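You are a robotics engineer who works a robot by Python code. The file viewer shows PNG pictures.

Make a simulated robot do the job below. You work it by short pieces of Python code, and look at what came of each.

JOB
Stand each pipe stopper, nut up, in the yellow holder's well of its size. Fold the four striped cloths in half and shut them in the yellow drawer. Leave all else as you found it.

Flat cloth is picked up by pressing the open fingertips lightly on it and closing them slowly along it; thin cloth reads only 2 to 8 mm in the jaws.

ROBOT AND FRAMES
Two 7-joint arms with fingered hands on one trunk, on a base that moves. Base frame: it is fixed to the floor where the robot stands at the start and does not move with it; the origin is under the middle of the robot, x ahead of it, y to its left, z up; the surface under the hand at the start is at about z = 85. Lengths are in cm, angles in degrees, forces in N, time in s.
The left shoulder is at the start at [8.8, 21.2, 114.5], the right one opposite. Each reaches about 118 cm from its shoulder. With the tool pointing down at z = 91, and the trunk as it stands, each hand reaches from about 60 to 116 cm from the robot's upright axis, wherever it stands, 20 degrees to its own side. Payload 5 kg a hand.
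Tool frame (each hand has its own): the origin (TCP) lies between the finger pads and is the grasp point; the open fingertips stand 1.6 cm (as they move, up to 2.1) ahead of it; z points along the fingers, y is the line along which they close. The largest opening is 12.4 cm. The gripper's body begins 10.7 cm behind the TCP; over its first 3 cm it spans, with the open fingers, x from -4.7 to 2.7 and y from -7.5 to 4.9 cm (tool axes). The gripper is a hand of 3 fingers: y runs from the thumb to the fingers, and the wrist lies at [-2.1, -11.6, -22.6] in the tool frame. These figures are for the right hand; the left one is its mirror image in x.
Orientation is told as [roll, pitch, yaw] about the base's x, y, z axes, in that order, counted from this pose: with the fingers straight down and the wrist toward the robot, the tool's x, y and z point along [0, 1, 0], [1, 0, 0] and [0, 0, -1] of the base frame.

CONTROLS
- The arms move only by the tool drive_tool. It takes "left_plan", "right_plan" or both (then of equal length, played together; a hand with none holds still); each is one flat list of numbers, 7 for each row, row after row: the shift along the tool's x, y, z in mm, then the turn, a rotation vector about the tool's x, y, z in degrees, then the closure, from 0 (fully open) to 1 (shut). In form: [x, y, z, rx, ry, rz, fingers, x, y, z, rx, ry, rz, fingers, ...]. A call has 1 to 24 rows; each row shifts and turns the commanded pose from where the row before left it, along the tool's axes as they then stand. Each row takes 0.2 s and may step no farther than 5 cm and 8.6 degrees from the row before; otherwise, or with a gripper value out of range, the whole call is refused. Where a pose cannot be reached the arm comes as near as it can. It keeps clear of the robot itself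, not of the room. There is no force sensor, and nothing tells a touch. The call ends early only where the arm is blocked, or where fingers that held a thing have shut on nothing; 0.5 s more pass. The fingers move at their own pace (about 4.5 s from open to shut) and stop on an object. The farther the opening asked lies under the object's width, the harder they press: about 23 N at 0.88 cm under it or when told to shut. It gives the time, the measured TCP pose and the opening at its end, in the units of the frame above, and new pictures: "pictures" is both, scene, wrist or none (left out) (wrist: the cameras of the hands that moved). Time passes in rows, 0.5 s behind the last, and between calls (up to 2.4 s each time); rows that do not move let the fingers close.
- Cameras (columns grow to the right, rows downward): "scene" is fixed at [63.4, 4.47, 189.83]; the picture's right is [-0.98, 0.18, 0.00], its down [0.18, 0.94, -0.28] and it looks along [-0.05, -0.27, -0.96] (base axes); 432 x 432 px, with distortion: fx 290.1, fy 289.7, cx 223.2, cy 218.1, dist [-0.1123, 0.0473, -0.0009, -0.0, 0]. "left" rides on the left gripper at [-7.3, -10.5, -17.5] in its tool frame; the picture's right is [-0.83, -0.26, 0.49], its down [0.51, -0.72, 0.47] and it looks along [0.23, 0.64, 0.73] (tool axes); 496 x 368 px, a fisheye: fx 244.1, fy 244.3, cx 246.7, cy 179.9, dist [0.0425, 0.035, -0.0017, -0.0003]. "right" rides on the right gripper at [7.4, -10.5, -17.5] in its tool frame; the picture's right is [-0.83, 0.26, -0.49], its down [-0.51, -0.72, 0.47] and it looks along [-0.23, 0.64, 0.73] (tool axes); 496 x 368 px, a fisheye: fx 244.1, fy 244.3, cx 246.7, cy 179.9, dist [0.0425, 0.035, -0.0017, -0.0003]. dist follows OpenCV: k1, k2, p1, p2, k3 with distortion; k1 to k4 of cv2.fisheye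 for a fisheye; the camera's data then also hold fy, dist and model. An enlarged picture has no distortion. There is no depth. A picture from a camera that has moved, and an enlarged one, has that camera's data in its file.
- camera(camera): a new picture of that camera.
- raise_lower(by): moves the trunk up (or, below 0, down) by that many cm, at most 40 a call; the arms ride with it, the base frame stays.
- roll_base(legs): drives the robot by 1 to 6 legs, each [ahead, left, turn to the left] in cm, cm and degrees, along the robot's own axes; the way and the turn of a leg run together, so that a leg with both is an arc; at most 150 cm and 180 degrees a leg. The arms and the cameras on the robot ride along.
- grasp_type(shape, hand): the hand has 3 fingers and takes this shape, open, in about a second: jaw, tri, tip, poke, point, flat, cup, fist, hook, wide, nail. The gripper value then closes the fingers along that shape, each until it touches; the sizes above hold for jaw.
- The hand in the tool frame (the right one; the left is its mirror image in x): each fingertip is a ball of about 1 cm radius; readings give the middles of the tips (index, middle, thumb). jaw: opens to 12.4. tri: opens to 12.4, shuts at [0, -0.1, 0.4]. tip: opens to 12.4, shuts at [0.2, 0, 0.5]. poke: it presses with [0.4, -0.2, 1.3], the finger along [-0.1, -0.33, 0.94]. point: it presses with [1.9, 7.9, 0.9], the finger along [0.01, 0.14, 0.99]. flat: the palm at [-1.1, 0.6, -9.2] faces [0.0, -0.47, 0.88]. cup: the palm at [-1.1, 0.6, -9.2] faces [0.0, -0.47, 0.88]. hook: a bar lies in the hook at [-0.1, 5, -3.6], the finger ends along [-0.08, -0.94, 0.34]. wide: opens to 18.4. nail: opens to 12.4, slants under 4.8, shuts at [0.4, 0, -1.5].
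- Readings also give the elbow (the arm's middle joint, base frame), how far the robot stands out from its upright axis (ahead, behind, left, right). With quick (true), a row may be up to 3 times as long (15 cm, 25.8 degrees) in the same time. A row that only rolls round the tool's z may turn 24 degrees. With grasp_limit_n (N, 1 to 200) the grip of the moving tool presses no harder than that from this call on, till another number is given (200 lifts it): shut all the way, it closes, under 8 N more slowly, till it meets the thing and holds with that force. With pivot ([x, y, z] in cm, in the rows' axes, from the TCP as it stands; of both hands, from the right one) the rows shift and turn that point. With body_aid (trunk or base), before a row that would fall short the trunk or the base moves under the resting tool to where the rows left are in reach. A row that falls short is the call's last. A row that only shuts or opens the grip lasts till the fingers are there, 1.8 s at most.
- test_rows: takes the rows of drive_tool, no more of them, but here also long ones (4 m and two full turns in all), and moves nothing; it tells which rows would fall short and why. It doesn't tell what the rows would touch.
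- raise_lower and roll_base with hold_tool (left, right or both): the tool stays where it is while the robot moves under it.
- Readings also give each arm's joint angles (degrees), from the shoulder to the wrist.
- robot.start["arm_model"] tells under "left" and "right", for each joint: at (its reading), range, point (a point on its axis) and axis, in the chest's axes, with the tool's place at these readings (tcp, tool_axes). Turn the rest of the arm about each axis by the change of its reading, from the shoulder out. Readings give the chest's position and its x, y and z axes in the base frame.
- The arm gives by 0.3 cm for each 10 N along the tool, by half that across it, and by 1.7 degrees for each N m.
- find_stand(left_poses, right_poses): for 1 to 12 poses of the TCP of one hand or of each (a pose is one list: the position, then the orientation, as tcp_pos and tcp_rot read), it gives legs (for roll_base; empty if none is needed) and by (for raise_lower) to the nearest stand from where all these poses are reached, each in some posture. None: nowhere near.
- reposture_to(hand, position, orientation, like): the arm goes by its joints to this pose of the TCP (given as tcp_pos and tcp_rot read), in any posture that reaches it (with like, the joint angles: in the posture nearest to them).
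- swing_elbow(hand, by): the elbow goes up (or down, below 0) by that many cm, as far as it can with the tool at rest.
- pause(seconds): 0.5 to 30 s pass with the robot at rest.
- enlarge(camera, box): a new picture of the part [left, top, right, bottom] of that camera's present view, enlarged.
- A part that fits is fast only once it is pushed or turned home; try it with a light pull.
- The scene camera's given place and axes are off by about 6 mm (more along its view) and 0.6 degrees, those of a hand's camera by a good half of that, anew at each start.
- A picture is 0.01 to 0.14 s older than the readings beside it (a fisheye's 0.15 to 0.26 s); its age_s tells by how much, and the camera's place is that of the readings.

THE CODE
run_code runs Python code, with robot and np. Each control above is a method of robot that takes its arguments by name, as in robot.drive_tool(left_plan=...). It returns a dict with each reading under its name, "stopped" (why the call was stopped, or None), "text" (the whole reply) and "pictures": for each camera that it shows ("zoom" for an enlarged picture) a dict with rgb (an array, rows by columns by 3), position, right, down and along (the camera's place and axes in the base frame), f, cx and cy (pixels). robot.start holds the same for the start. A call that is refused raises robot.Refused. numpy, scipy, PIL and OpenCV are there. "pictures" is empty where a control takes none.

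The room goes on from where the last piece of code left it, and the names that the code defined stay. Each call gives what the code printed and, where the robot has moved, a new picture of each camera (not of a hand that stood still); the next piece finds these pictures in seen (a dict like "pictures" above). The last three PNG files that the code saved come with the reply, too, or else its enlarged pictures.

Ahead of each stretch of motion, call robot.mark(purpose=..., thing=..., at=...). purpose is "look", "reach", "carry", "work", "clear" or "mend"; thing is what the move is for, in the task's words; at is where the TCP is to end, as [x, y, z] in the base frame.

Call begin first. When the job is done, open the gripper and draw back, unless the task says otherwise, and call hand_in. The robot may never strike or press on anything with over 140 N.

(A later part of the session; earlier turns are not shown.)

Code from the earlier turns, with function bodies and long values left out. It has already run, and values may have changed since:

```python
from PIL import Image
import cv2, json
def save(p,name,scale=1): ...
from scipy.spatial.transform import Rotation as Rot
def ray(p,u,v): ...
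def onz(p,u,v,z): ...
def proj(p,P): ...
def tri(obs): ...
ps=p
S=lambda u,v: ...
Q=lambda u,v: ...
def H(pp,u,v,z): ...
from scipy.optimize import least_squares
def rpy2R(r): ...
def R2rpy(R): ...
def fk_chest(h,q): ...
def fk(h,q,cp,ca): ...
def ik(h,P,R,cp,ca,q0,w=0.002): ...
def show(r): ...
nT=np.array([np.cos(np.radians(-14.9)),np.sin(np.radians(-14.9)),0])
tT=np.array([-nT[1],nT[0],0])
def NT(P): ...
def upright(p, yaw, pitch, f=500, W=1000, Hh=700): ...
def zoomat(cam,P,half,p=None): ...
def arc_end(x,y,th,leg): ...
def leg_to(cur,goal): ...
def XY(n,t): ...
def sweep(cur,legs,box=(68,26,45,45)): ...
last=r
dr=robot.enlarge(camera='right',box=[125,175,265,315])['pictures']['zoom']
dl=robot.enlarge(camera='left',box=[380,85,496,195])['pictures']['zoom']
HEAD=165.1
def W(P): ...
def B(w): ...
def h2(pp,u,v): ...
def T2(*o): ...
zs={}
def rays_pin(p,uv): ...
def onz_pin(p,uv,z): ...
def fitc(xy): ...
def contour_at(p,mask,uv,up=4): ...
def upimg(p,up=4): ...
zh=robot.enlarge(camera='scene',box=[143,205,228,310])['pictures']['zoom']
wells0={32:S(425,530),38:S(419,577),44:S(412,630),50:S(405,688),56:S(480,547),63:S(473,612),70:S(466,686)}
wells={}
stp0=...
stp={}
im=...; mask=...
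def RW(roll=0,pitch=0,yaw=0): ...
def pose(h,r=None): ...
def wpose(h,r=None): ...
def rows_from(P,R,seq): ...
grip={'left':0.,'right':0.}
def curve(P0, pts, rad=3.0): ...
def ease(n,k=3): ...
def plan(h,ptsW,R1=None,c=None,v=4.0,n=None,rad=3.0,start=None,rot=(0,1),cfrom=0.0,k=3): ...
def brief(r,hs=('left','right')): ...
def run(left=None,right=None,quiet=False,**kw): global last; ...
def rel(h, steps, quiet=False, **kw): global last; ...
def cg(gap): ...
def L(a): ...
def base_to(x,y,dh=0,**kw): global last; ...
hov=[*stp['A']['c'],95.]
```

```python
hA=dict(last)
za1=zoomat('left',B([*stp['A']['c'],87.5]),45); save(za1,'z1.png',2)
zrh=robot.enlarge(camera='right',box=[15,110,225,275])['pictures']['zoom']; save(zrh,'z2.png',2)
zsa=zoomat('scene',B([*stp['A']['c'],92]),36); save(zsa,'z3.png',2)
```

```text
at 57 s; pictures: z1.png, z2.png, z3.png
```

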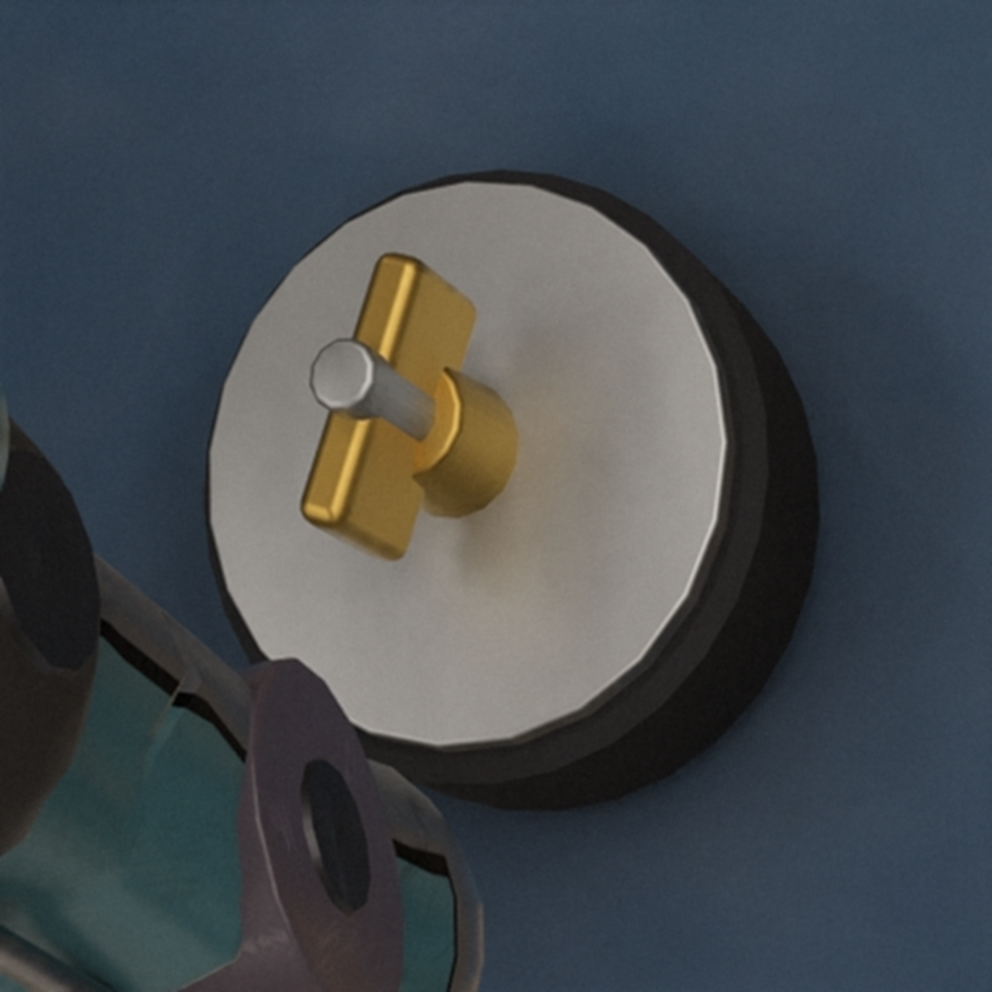

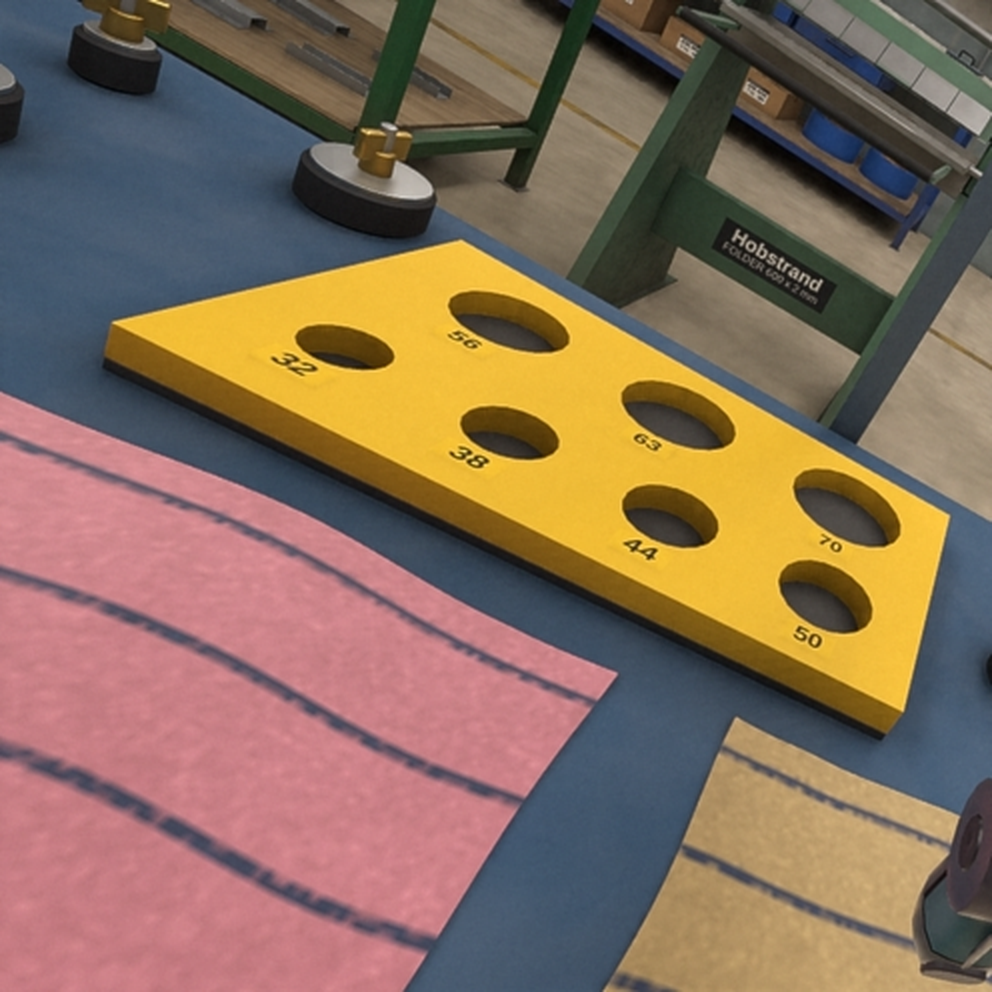

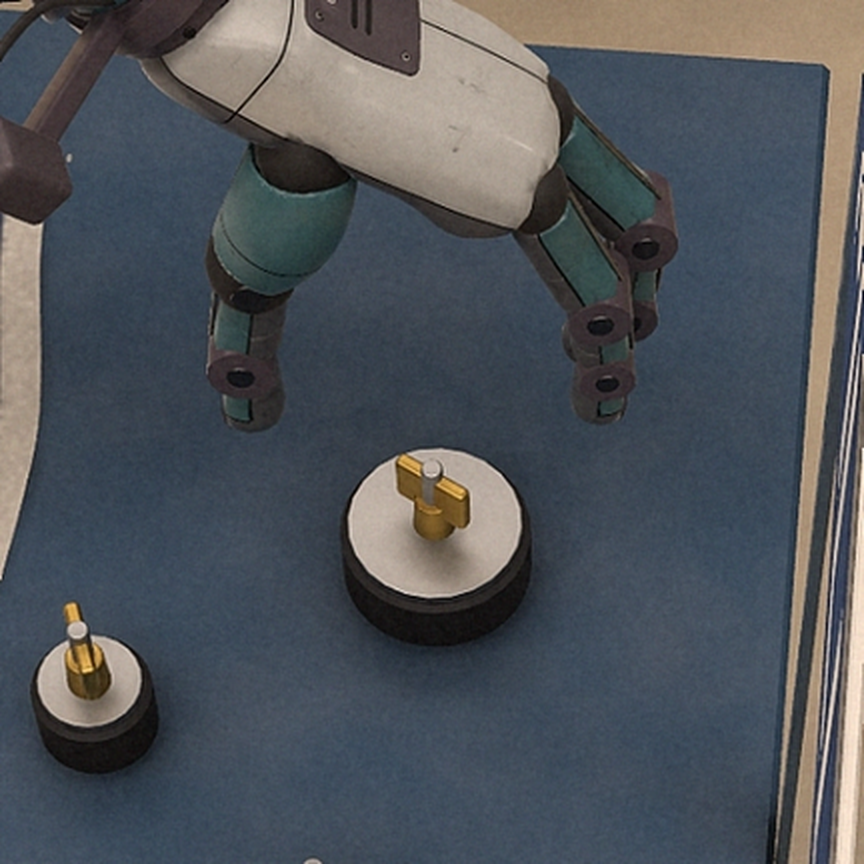

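```python
from scipy.ndimage import map_coordinates, gaussian_filter
def circ(c,r,n=120):
    a=np.linspace(0,2*np.pi,n,endpoint=False); return np.array(c,float)+np.c_[r*np.cos(a),r*np.sin(a),0*a]
def chan(p,kind):
    im=p['rgb'].astype(float)
    if kind=='disc': g=im.min(2)
    else: g=-(im[...,0]+im[...,1])/2
    return gaussian_filter(g,0.8)   # inside high, outside low
def edges(p,g,c,r,s,thr=4):
    uv=proj(p,B(circ(c,r))); tg=np.roll(uv,-1,0)-np.roll(uv,1,0); nr=np.c_[tg[:,1],-tg[:,0]]; nr/=np.linalg.norm(nr,axis=1)[:,None]
    if ((uv-uv.mean(0))*nr).sum()<0: nr=-nr
    ts=np.arange(-s,s+.01,0.25); pts=uv[:,None]+ts[None,:,None]*nr[:,None]
    v=map_coordinates(g,[pts[...,1],pts[...,0]],order=1,mode='nearest'); d=-(v[:,4:]-v[:,:-4]); j=d.argmax(1); ok=(d.max(1)>thr)&(j>0)&(j<d.shape[1]-1)
    out=[]
    for i in np.where(ok)[0]:
        lo,hi=max(0,j[i]-5),min(d.shape[1],j[i]+6); w=np.clip(d[i,lo:hi]-0.5*d[i,j[i]],0,None); out.append(uv[i]+nr[i]*(w@ts[2:-2][lo:hi]/w.sum()))
    return np.array(out)
def fit_circle(p,c,r,kind='disc',free='xyz',s0=25,thr=4):
    g=chan(p,kind); c=np.array(c,float); rng=np.random.default_rng(1)
    for it,s in enumerate((s0,max(s0/2,4),5,3,3)):
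        e=edges(p,g,c,r,s,thr); px=np.linalg.norm(B(c)-p['position'])/p['f']
        if it<2:
            xy=W(onz_pin(p,e,c[2]))[:,:2]; best=(-1,None,None)
            for _ in range(600):
                q=xy[rng.choice(len(xy),3,replace=False)]
                try: so=np.linalg.solve(np.c_[2*q,np.ones(3)],(q**2).sum(1))
                except Exception: continue
                rr=np.sqrt(max(so[2]+so[:2]@so[:2],0))
                if abs(rr/r-1)>0.05: continue
                inl=np.abs(np.linalg.norm(xy-so[:2],axis=1)-rr)<max(1.2*px,0.03)
                if inl.sum()>best[0]: best=(inl.sum(),inl,so[:2])
            e=e[best[1]]; c[:2]=best[2]
        def f(v):
            z=v[2] if 'z' in free else c[2]; rr=v[3] if 'r' in free else r
            return np.linalg.norm(W(onz_pin(p,e,z))[:,:2]-v[:2],axis=1)-rr
        so=least_squares(f,[*c,r],loss='cauchy',f_scale=max(0.6*px,0.02))
        c[:2]=so.x[:2]
        if 'z' in free: c[2]=so.x[2]
        if 'r' in free: r=so.x[3]
    inl=np.abs(so.fun)<max(1.2*px,0.04)
    return c,r,int(inl.sum()),e[inl]
def draw(p,items,name,sc=2):
    im=cv2.resize(p['rgb'],None,fx=sc,fy=sc,interpolation=cv2.INTER_CUBIC).copy()
    for pts,col in items:
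        for u,v in (np.asarray(pts)+0.5)*sc-0.5:
            if abs(u)<5000 and abs(v)<5000: cv2.circle(im,(int(round(u)),int(round(v))),1,col,-1)
    Image.fromarray(im).save(name)
cA,rA,n,e=fit_circle(za1,[*stp['A']['c'],87.5],3.15,s0=40); print('left cam',cA,n)
print('scene',fit_circle(zsa,[*stp['A']['c'],87.4],3.15,free='xyr',s0=8)[:3])
print('bolt top',T2((za1,342,376),(zsa,432,468)))
zt=cA[2]
draw(za1,[(e,(255,0,0))]+[(proj(za1,B(circ([*cA[:2],zt-dz],3.49))),col) for dz,col in ((0.5,(0,255,0)),(2.0,(0,255,255)),(2.4,(255,255,0)))],'z1.png')
wr={}
it=[]
for k in wells:
    c,rr,n,e=fit_circle(zrh,[*wells[k],86.8],k/20+0.08,kind='well',free='xyr',s0=10); wr[k]=c; it.append((e,(255,0,0)))
    cs,rs,ns,_=fit_circle(zh,[*wells[k],86.8],k/20+0.08,kind='well',free='xyr',s0=6)
    X,res=tri([(zrh,*proj(zrh,B(c))[0]),(zh,*proj(zh,B(cs))[0])])
    print(k,c,round(2*rr,3),n,'scene',cs,round(2*rs,3),'tri',W(X),res)
draw(zrh,it,'z2.png')
a=H(zrh,112,323,86.8);print(W(a),[ (z,proj(zrh,[a[0],a[1],z])[0]*2) for z in (85.4,85.2,85,84.8)])
```

```text
left cam [50.58 56.61 87.23] 113
scene (array([50.2 , 56.44, 87.4 ]), np.float64(3.1690147926870846), 120)
bolt top (array([50.31, 56.26, 90.72]), array([0.08, 0.08]))
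32 [42.04  6.72 86.8 ] 3.326 120 scene [42.06  6.48 86.8 ] 3.369 tri [42.02  6.59 86.81] [0.11 0.11]
38 [42.02 -0.77 86.8 ] 3.914 120 scene [42.05 -1.01 86.8 ] 3.963 tri [42.02 -0.89 86.8 ] [0.12 0.12]
44 [42.   -8.75 86.8 ] 4.497 120 scene [42.03 -9.   86.8 ] 4.556 tri [42.02 -8.87 86.78] [0.12 0.12]
50 [ 41.97 -17.2   86.8 ] 5.078 120 scene [ 42.02 -17.48  86.8 ] 5.149 tri [ 42.02 -17.34  86.75] [0.14 0.14]
56 [50.72  4.71 86.8 ] 5.664 120 scene [50.84  4.46 86.8 ] 5.745 tri [50.8   4.6  86.74] [0.13 0.13]
63 [50.68 -5.25 86.8 ] 6.338 120 scene [50.82 -5.53 86.8 ] 6.432 tri [50.8  -5.37 86.72] [0.14 0.14]
70 [ 50.64 -16.18  86.8 ] 7.008 120 scene [ 50.8  -16.51  86.8 ] 7.118 tri [ 50.8  -16.34  86.69] [0.16 0.16]
[36.87 11.15 86.8 ] [(85.4, array([104.91, 352.49])), (85.2, array([103.97, 356.7 ])), (85, array([103.03, 360.89])), (84.8, array([102.1 , 365.06]))]
at 57 s; pictures: z1.png, z2.png
```

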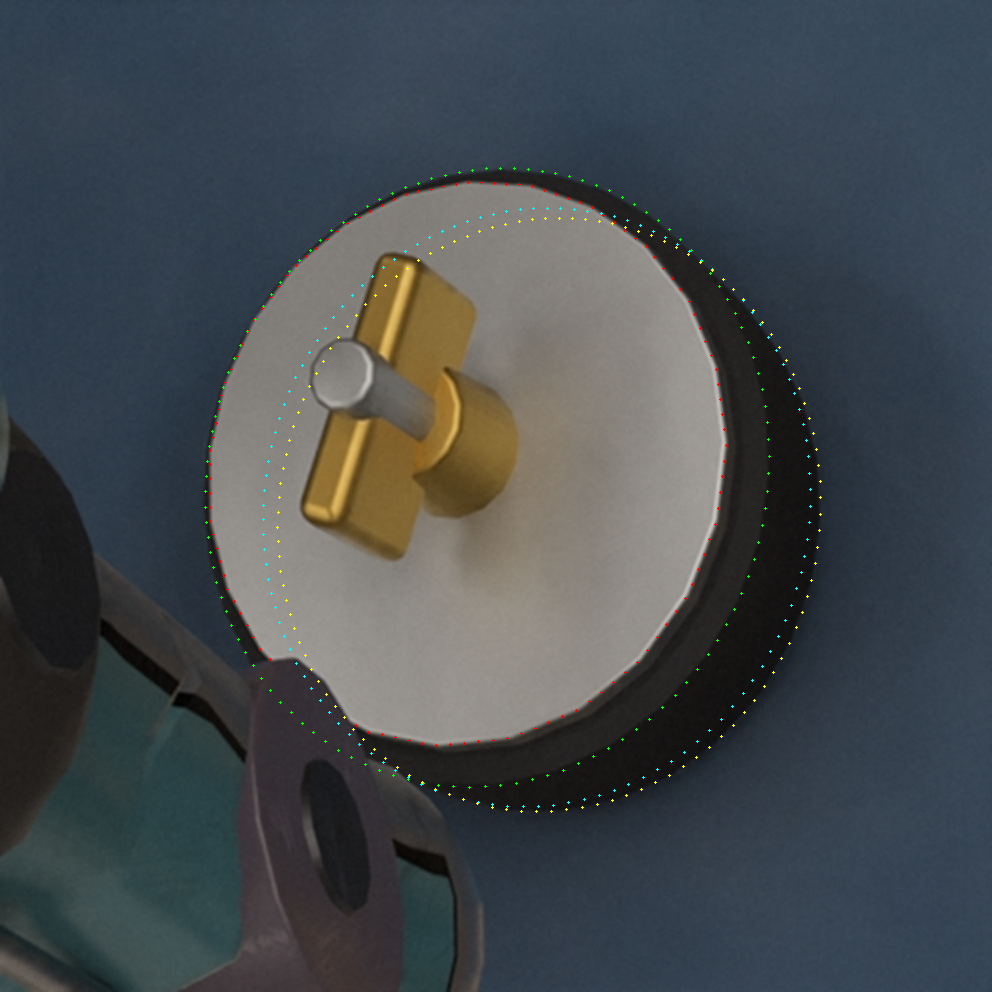

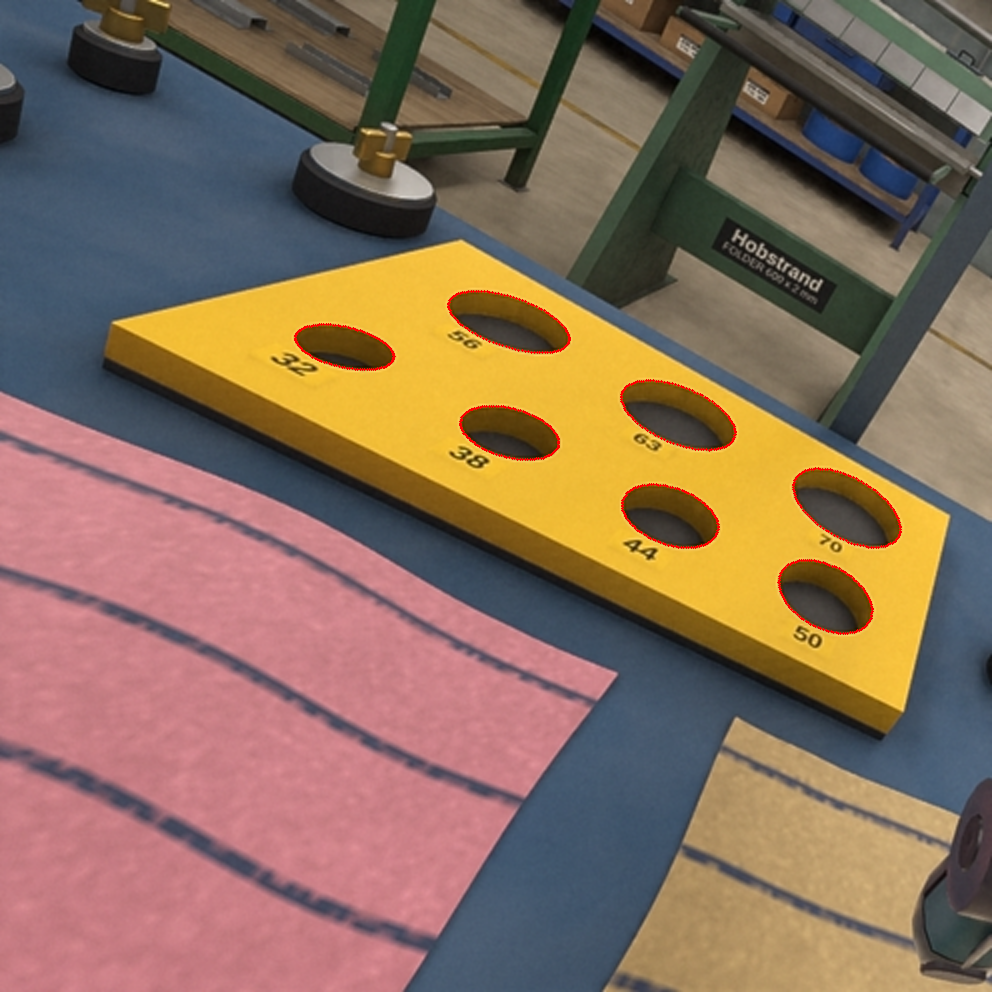

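```python
def tips(h,r=None):
    r=r or last; P,R=pose(h,r); return np.array(r[h+'_fingertips'])@R.T+P
def ball(p,c,r=1.0,n=40):
    d=c-p['position']; d/=np.linalg.norm(d); a=np.cross(d,[0.1,0.2,1]); a/=np.linalg.norm(a); b=np.cross(d,a); t=np.linspace(0,2*np.pi,n)
    return proj(p,c+r*(np.cos(t)[:,None]*a+np.sin(t)[:,None]*b))
zt1=zoomat('left',pose('left')[0],85)
draw(zt1,[(ball(zt1,t),(255,0,0)) for t in tips('left')],'z1.png')
draw(zsa,[(ball(zsa,t),(255,0,0)) for t in tips('left')],'z2.png')
print(W(tips('left')))
```

```text
[[56.16 56.42 94.35]
 [55.81 58.73 94.32]
 [44.51 55.26 94.51]]
at 57 s; pictures: z1.png, z2.png
```

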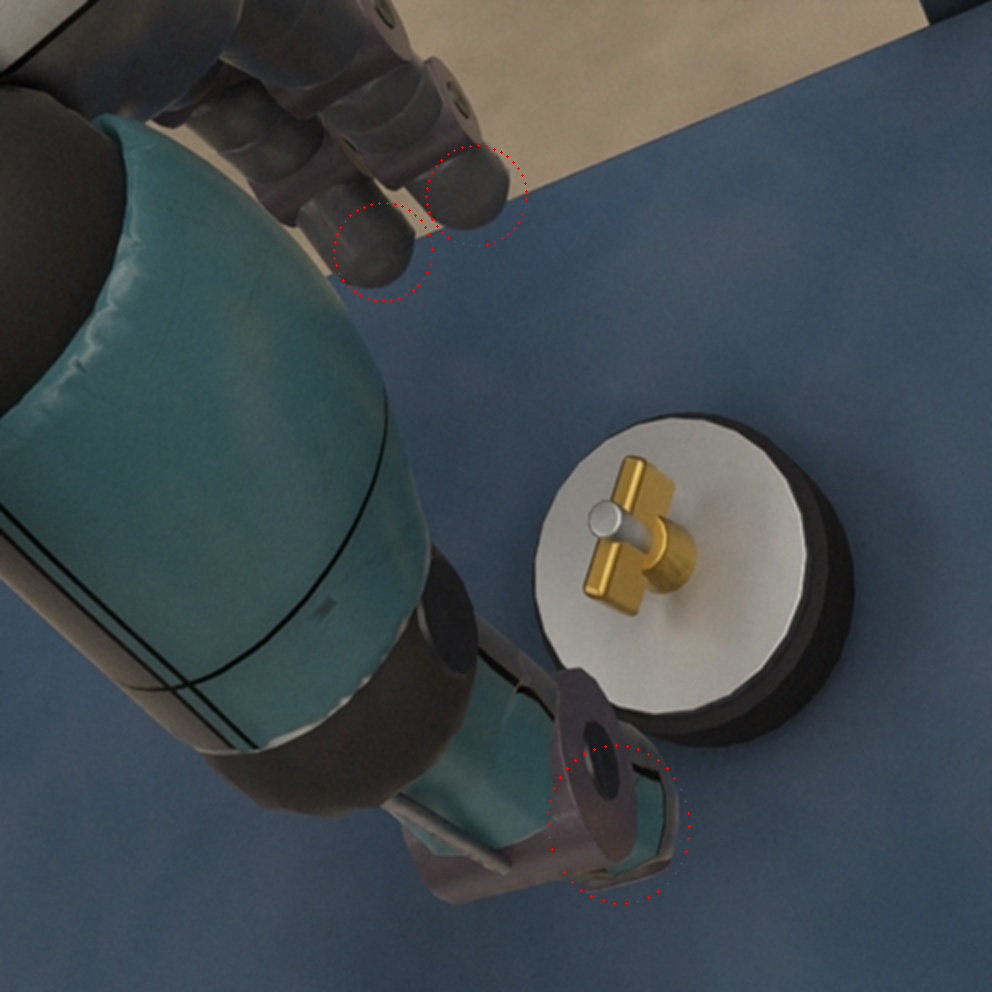

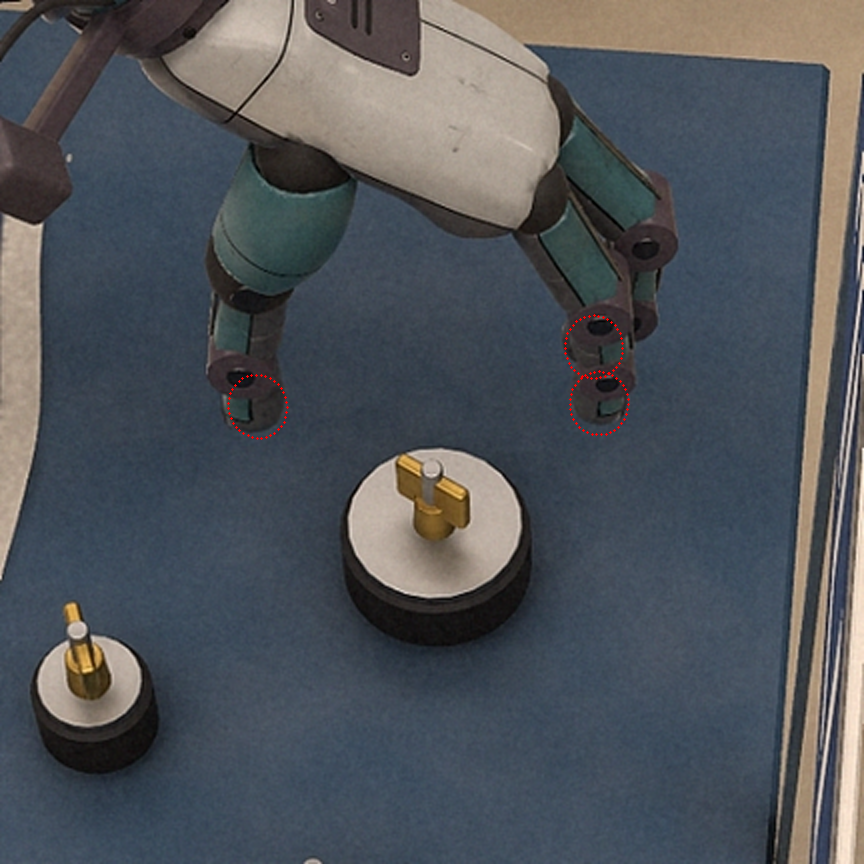

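```python
robot.mark(purpose='reach',thing='pipe stopper 70',at=L(B([50.35,56.2,86.7])))
run(left=plan('left',[[50.35,56.2,86.7]],RW(0,0,10),cg(8.8),v=2.5))
rel('left',[(0,0,0,cg(5.8))],grasp_limit_n=14)
print(last['left_fingertips'])
zg1=zoomat('left',B([*stp['A']['c'],87.3]),62); save(zg1,'z1.png',2)
zg2=zoomat('scene',B([*stp['A']['c'],88]),36); save(zg2,'z2.png',2)
print(fit_circle(zg1,[50.5,56.5,87.3],3.16,s0=40)[:3],fit_circle(zg2,[*stp['A']['c'],87.4],3.169,free='xy',s0=12)[:3])
```

```text
left W [50.39 56.2  86.75] [ 0.1 -0.2 10.1] gap 9.02 elbow [ -4.  46. 106.] t 58.8
left W [50.34 56.2  86.74] [ 0.1 -0.3 10.1] gap 6.13 elbow [ -5.  46. 106.] t 60.9
[[-0.77, 3.94, 0.49], [1.56, 3.96, 0.4], [0.03, -4.32, 0.4]]
(array([50.56, 56.58, 87.15]), 3.16, 68) (array([50.15, 56.47, 87.4 ]), 3.169, 120)
at 61 s; pictures: scene, left, z1.png, z2.png
```

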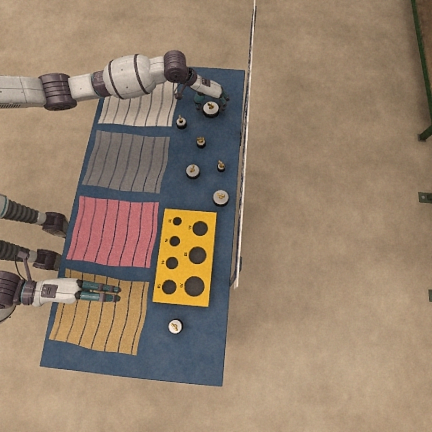

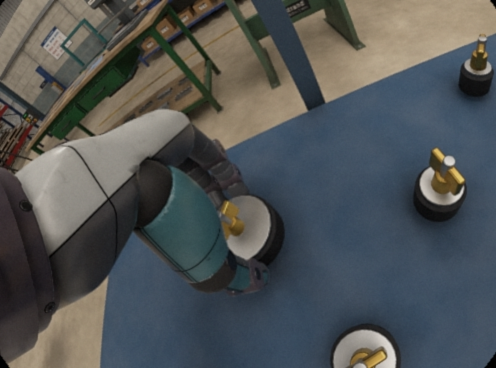

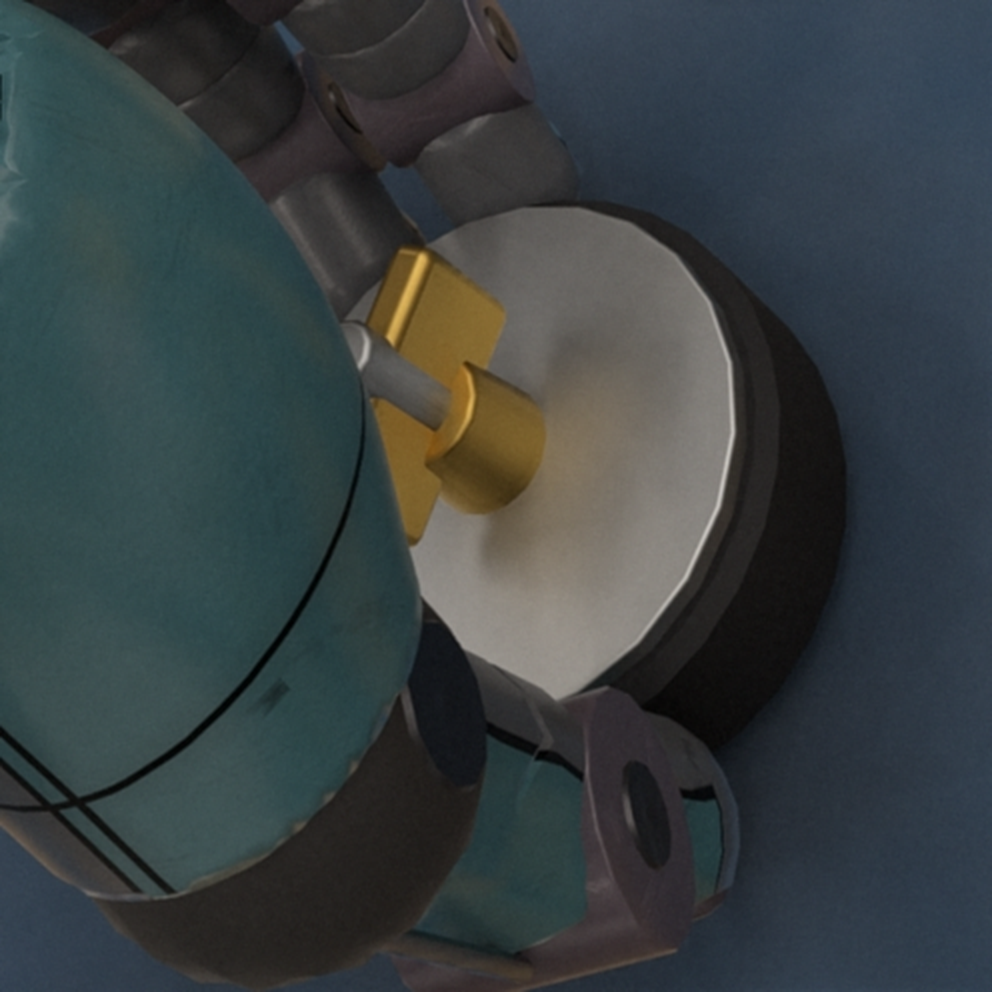

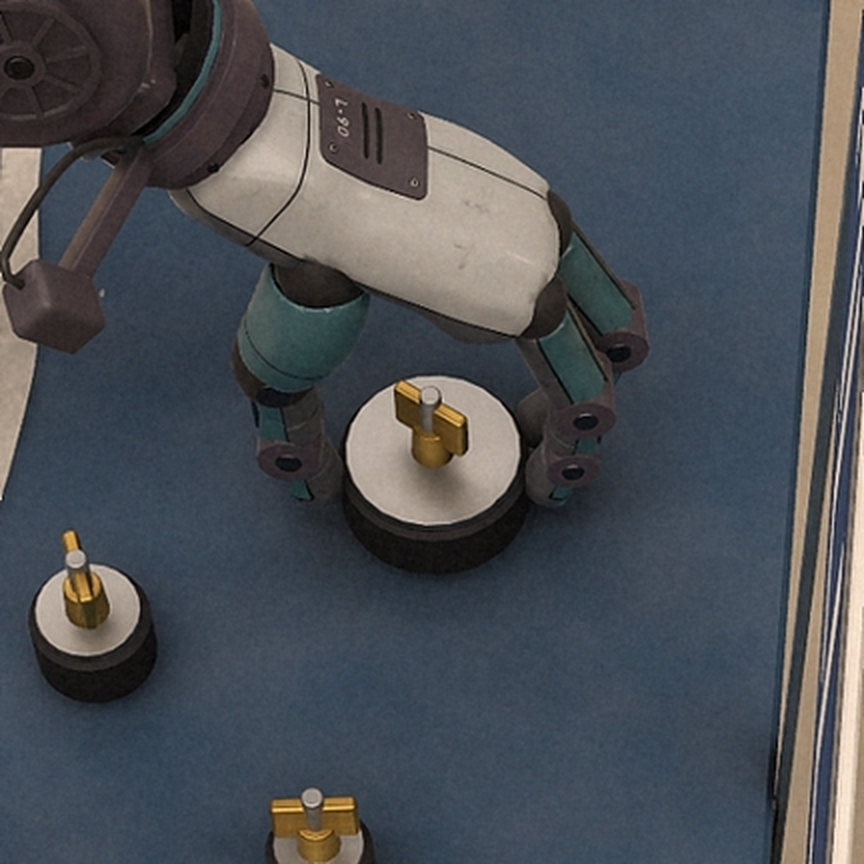

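```python
CAM={}
for h in ('left','right'):
    pc=robot.camera(camera=h)['pictures'][h]; P,R=pose(h)
    CAM[h]=dict(pc,position=R.T@(pc['position']-P),right=R.T@pc['right'],down=R.T@pc['down'],along=R.T@pc['along'])
def camat(h,P,R):
    c=CAM[h]; return dict(c,position=P+R@c['position'],right=R@c['right'],down=R@c['down'],along=R@c['along'])
for w,e in (([24,-40,98],(0,-15,15)),([28,-38,96],(0,-10,10)),([30,-40,95],(0,0,15))):
    c=camat('right',B(w),RW(*e)); print(w,W(c['position']),[tuple(proj(c,B([*wells[k],87]))[0].round()) for k in (70,63,56,44,32)])
rows=rows_from(*pose('left'),[(B([50.8,-16.6,89.6]),RW(0,0,-10),grip['left'])])
print(robot.test_rows(left_plan=L(rows.ravel()))['text'])
```

```text
[24, -40, 98] [  7.99 -36.71 112.11] [(np.float64(177.0), np.float64(109.0)), (np.float64(143.0), np.float64(81.0)), (np.float64(116.0), np.float64(60.0)), (np.float64(124.0), np.float64(96.0)), (np.float64(80.0), np.float64(58.0))]
[28, -38, 96] [ 13.6  -33.1  111.33] [(np.float64(170.0), np.float64(96.0)), (np.float64(129.0), np.float64(66.0)), (np.float64(97.0), np.float64(42.0)), (np.float64(107.0), np.float64(86.0)), (np.float64(55.0), np.float64(44.0))]
[30, -40, 95] [ 17.99 -35.64 112.41] [(np.float64(183.0), np.float64(69.0)), (np.float64(144.0), np.float64(36.0)), (np.float64(114.0), np.float64(12.0)), (np.float64(117.0), np.float64(58.0)), (np.float64(70.0), np.float64(14.0))]
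every row is in reach
left fingertips at the last pose, as now bent (base frame): [[69.5, 0.2, 89.3], [68.5, -2.0, 89.4], [76.7, -4.1, 89.4]]
at 61 s; pictures: scene
```

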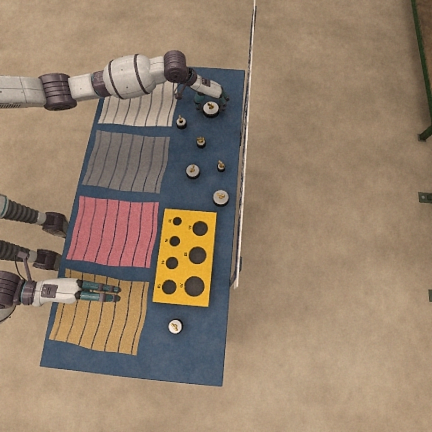

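```python
hov=[50.85,-16.6,89.6]
robot.mark(purpose='carry',thing='pipe stopper 70',at=L(B(hov)))
sl=plan('left',[[50.35,56.2,94.5],[50.85,-16.6,94.0],hov],RW(0,0,-10),cg(5.0),v=4.5,rad=4,rot=(0.1,0.9),k=4)
sr=plan('right',[[28,-38,96]],RW(0,-10,10),cg(7.2),v=2.5)
print(len(sl),len(sr))
run(left=sl,right=sr)
zl_=zoomat('left',B([48,-13,87.5]),110); save(zl_,'z1.png',2)
zr_=zoomat('right',B([48,-12,87.5]),65); save(zr_,'z2.png',2)
zs_=zoomat('scene',B([48,-14,88]),36); save(zs_,'z3.png',2)
```

```text
22 10
left W [ 50.63 -16.74  89.92] [ -0.2  -0.1 -10.6] gap 5.12 elbow [  7.  18. 110.] t 66.4
right W [ 27.94 -38.    95.97] [ 0.  -9.8  9.8] gap 7.2 elbow [-27. -51.  98.] t 66.4
at 66 s; pictures: scene, right, left, z1.png, z2.png, z3.png
```

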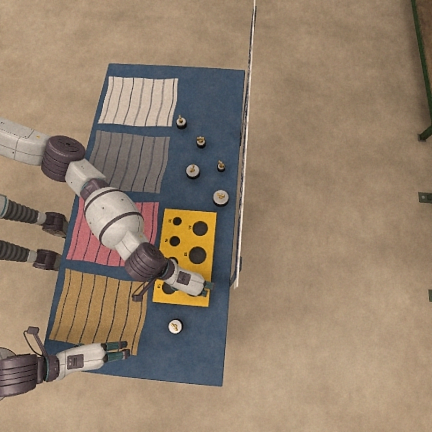

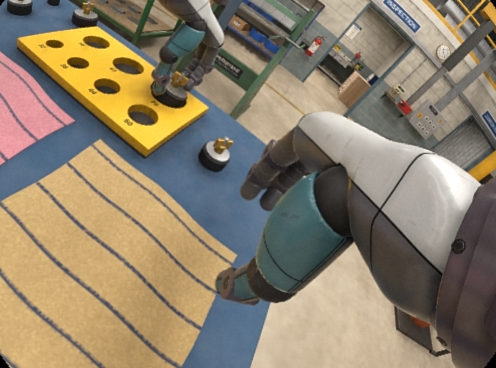

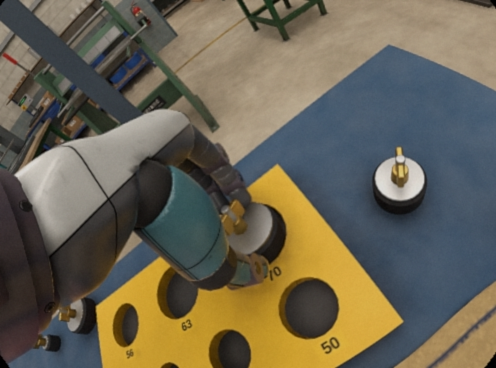

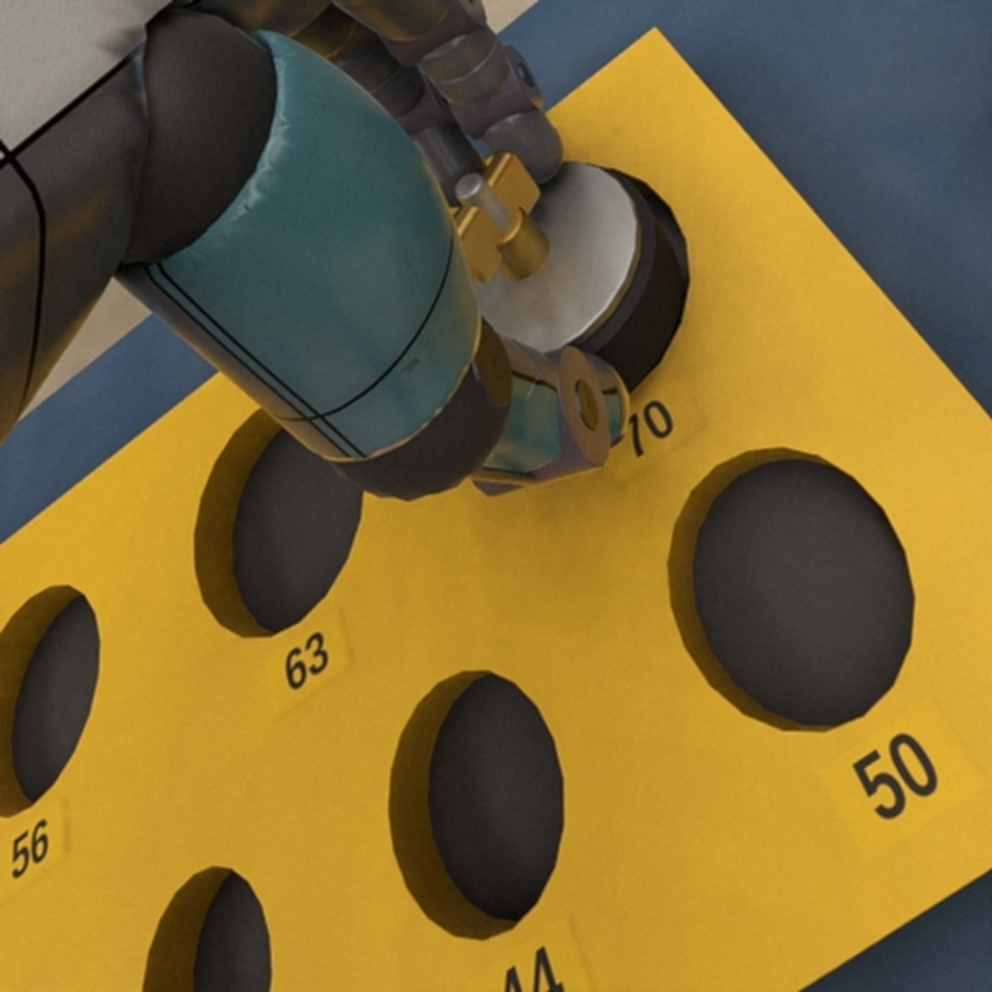

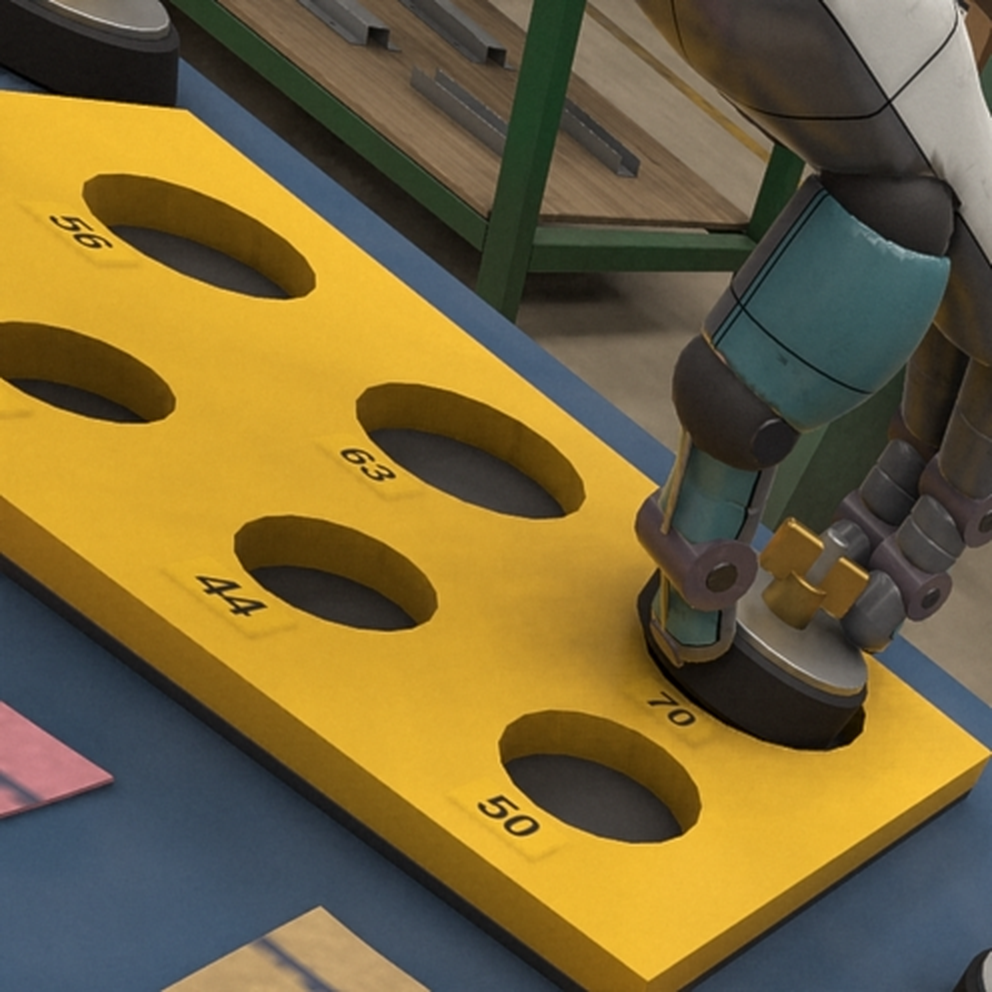

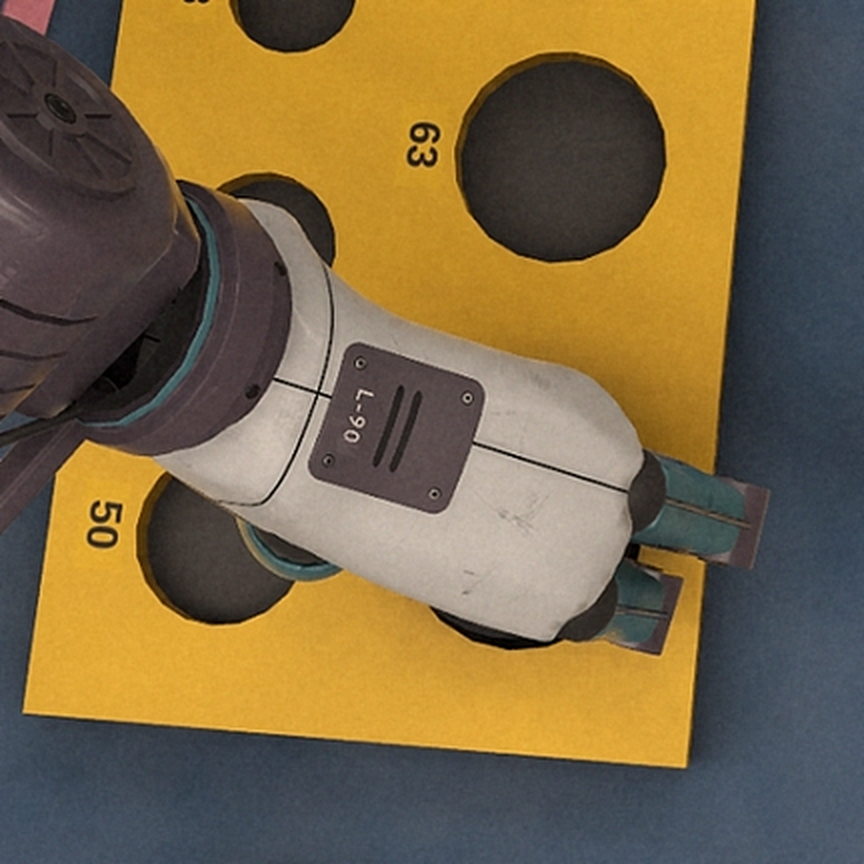

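```python
ZH=86.8
def yel(p): 
    im=p['rgb'].astype(float); return gaussian_filter((im[...,0]+im[...,1])/2-im[...,2],0.8)
def search(g,uv,nr,s,thr):
    ts=np.arange(-s,s+.01,0.25); pts=uv[:,None]+ts[None,:,None]*nr[:,None]
    inb=(uv>3).all(1)&(uv[:,0]<g.shape[1]-4)&(uv[:,1]<g.shape[0]-4)
    v=map_coordinates(g,[pts[...,1],pts[...,0]],order=1,mode='nearest'); d=-(v[:,4:]-v[:,:-4]); j=d.argmax(1)
    ok=inb&(d.max(1)>thr)&(j>0)&(j<d.shape[1]-1); out=uv.copy()
    for i in np.where(ok)[0]:
        lo,hi=max(0,j[i]-5),min(d.shape[1],j[i]+6); w=np.clip(d[i,lo:hi]-0.5*d[i,j[i]],0,None); out[i]=uv[i]+nr[i]*(w@ts[2:-2][lo:hi]/w.sum())
    return out,ok
def img_normals(p,P,N,T):
    uv=proj(p,B(P)); tg=proj(p,B(P+0.02*T))-uv; nn=proj(p,B(P+0.02*N))-uv
    nr=np.c_[tg[:,1],-tg[:,0]]; nr/=np.linalg.norm(nr,axis=1)[:,None]; nr*=np.sign((nr*nn).sum(1))[:,None]; return uv,nr
# holder model from the overhead picture
hc=np.array([W(H(zh,*uv,ZH)) for uv in ((269,30),(689,62),(621,829),(162,792))]); print(hc)
WM={}
for k in wells:
    c,rr,n,_=fit_circle(zh,[*wells[k],ZH],k/20+0.08,kind='well',free='xyr',s0=6); WM[k]=(c,rr)
def model(skip=()):
    Ps,Ns,Ts=[],[],[]
    for k,(c,rr) in WM.items():
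        if k in skip: continue
        P=circ(c,rr-0.005,48); N=(c-P)/rr; Ps.append(P);Ns.append(N);Ts.append(np.cross([0,0,1],N))
    for i in range(4):
        a,b=hc[i],hc[(i+1)%4]; u=np.linspace(0.03,0.97,50)[:,None]; t=(b-a)/np.linalg.norm(b-a); N=np.cross([0,0,1],t); N*=np.sign(N@(a-hc.mean(0)))
        Ps.append(a+(b-a)*u);Ns.append(np.tile(N,(50,1)));Ts.append(np.tile(t,(50,1)))
    return np.vstack(Ps),np.vstack(Ns),np.vstack(Ts)
def adj(p,v):
    Rr=Rot.from_rotvec(np.radians(v[3:])).as_matrix(); return dict(p,position=p['position']+v[:3],right=Rr@p['right'],down=Rr@p['down'],along=Rr@p['along'])
def align(p,skip=(),s0=14):
    g=yel(p); P,N,T=model(skip); v=np.zeros(6)
    vis=(B(P)-p['position'])@p['along']>3; P,N,T=P[vis],N[vis],T[vis]
    for s in (s0,s0*0.7,s0*0.4,4,3,3):
        uv,nr=img_normals(adj(p,v),P,N,T); e,ok=search(g,uv,nr,s,6)
        f=lambda x: np.r_[((proj(adj(p,x),B(P[ok]))-e[ok])*nr[ok]).sum(1),x[:3]/0.6,x[3:]/0.8]
        so=least_squares(f,v,loss='cauchy',f_scale=max(0.5,s/5)); v=so.x
    res=so.fun[:-6]; return adj(p,v),v,e[ok][np.abs(res)<1],np.median(np.abs(res))
def disc_pts(x,r,n=120,dz=0):
    Rr=Rot.from_rotvec(np.radians([x[3],x[4],0])).as_matrix(); a=np.linspace(0,2*np.pi,n,endpoint=False)
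    N=np.c_[np.cos(a),np.sin(a),0*a]@Rr.T; return x[:3]+N*r-Rr[:,2]*dz,N,np.cross(Rr[:,2],N)
al,v1,e1,m1=align(zl_,(70,)); ar,v2,e2,m2=align(zr_,(70,)); print(v1,len(e1),m1,v2,len(e2),m2)
print('bolt top',T2((al,469,187),(ar,843,528)))
# hand-picked disc edge points
dl_pts=np.array([(566,163),(590,165),(618,184),(636,218),(636,252),(620,291),(588,328),(553,349)])/2-0.25
dr_pts=np.array([(740,632),(768,659),(800,680),(832,692),(855,693),(866,682),(865,660)])/2-0.25
bt=T2((al,469,187),(ar,843,528))[0]
def f(x):
    P,_,_=disc_pts(x,3.16,720); out=[]
    for p_,pts in ((al,dl_pts),(ar,dr_pts)):
        uv=proj(p_,B(P)); out+=[np.linalg.norm(uv-q,axis=1).min() for q in pts]
    top=x[:3]+Rot.from_rotvec(np.radians([x[3],x[4],0])).as_matrix()[:,2]*3.05
    return np.r_[out,(top-bt)*10]
so=least_squares(f,[50.8,-16.5,89,0,10],diff_step=1e-3); print(so.x,so.fun.round(1)); x=so.x
print('well',WM[70],'bottom centre',disc_pts(x,0,1,2.7)[0],'tips',W(tips('left')))
for p_,e_,nm in ((al,e1,'z1.png'),(ar,e2,'z2.png')):
    draw(p_,[(e_,(255,0,0)),(proj(p_,B(disc_pts(x,3.16)[0])),(0,255,0)),(proj(p_,B(disc_pts(x,3.49,dz=2.35)[0])),(0,255,255)),(proj(p_,B(circ(*WM[70]))),(255,0,255))]+[(ball(p_,t,0.9),(255,255,255)) for t in tips('left')],nm)
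```

```text
[[ 36.87  10.97  86.8 ]
 [ 56.37  10.91  86.8 ]
 [ 56.32 -22.96  86.8 ]
 [ 36.85 -22.96  86.8 ]]
[ 0.59 -0.32  0.07  0.8  -0.22  0.08] 247 0.20797232534740226 [ 0.18 -0.14 -0.26  0.27  0.34 -0.09] 355 0.1280088260999761
bolt top (array([ 50.88, -17.09,  92.67]), array([0.04, 0.04]))
[ 50.91 -16.41  89.42  17.36   5.15] [ 2.4  0.3  0.7  0.5  0.5  1.4  1.4  1.6  1.   0.9  0.4  0.4  1.8  1.3
  1.1  3.1 -2.2 -3.5]
well (array([ 50.8 , -16.51,  86.8 ]), np.float64(3.55911196564671)) bottom centre [[ 50.68 -15.6   86.86]] tips [[ 53.48 -18.22  89.4 ]
 [ 54.58 -15.8   89.51]
 [ 46.82 -16.08  89.56]]
at 66 s; pictures: z1.png, z2.png
```

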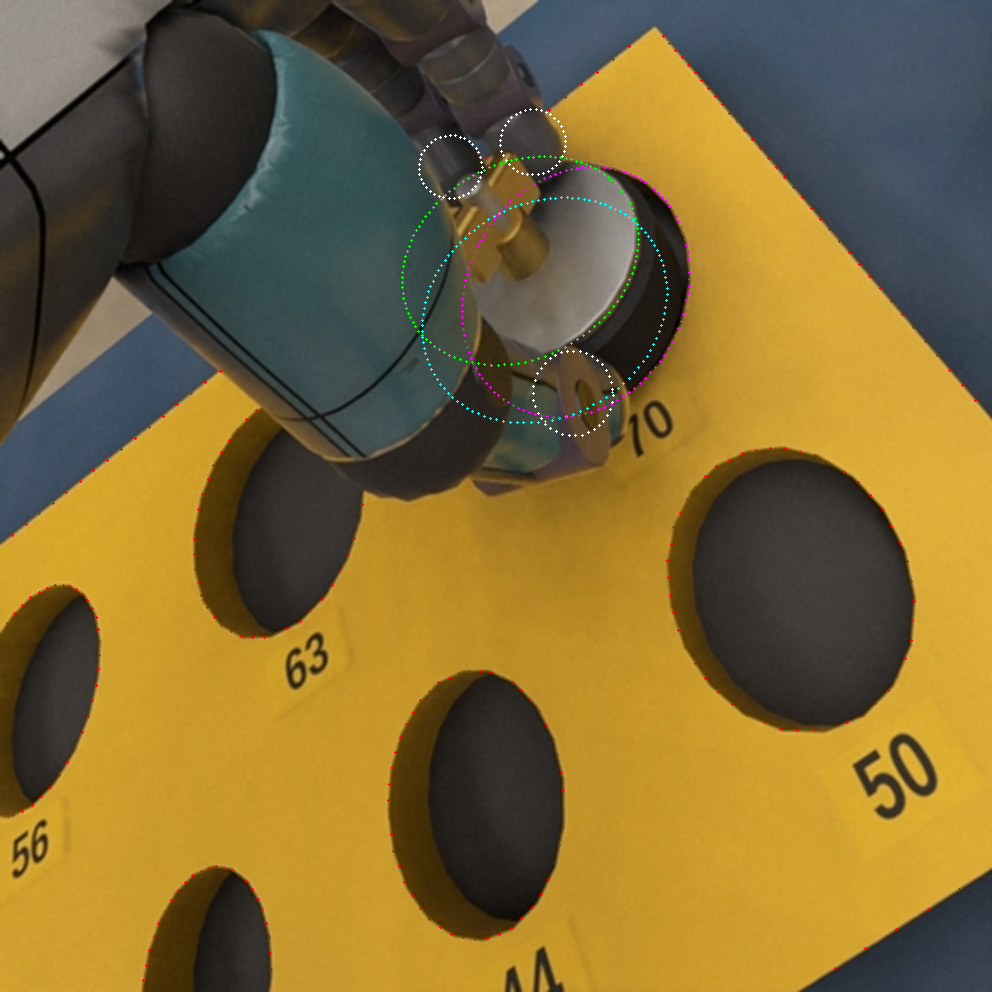

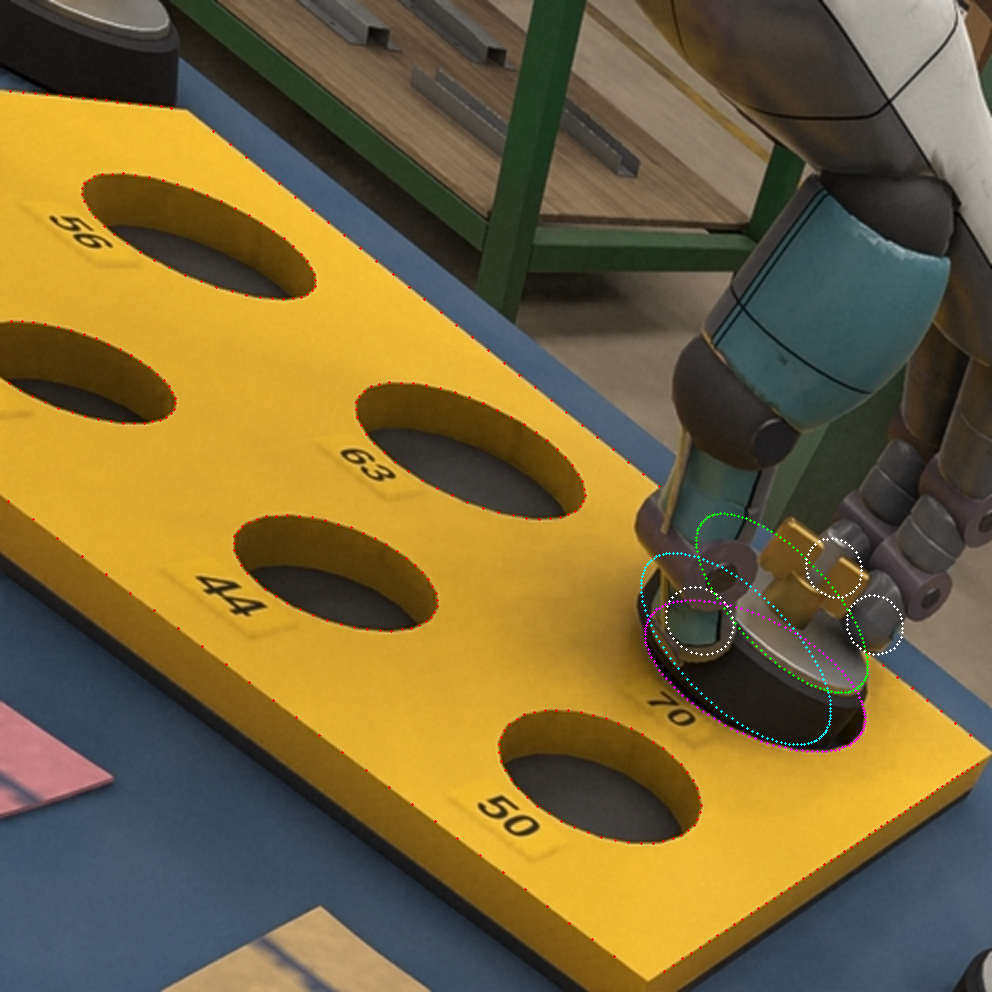

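```python
robot.mark(purpose='mend',thing='pipe stopper 70',at=L(B([50.8,-16.9,90.0])))
rel('left',[(0,-0.15,0.3,grip['left']),(0,-0.15,0.1,cg(6.0)),(0,0,0,cg(8.4))])
zl_=zoomat('left',B([50,-15,87.5]),90); save(zl_,'z1.png',2)
zr_=zoomat('right',B([48,-14,87.5]),55); save(zr_,'z2.png',2)
```

```text
left W [ 50.63 -16.87  90.24] [ -0.1  -0.  -10.4] gap 8.43 elbow [  7.  18. 110.] t 67.7
at 68 s; pictures: scene, left, z1.png, z2.png
```

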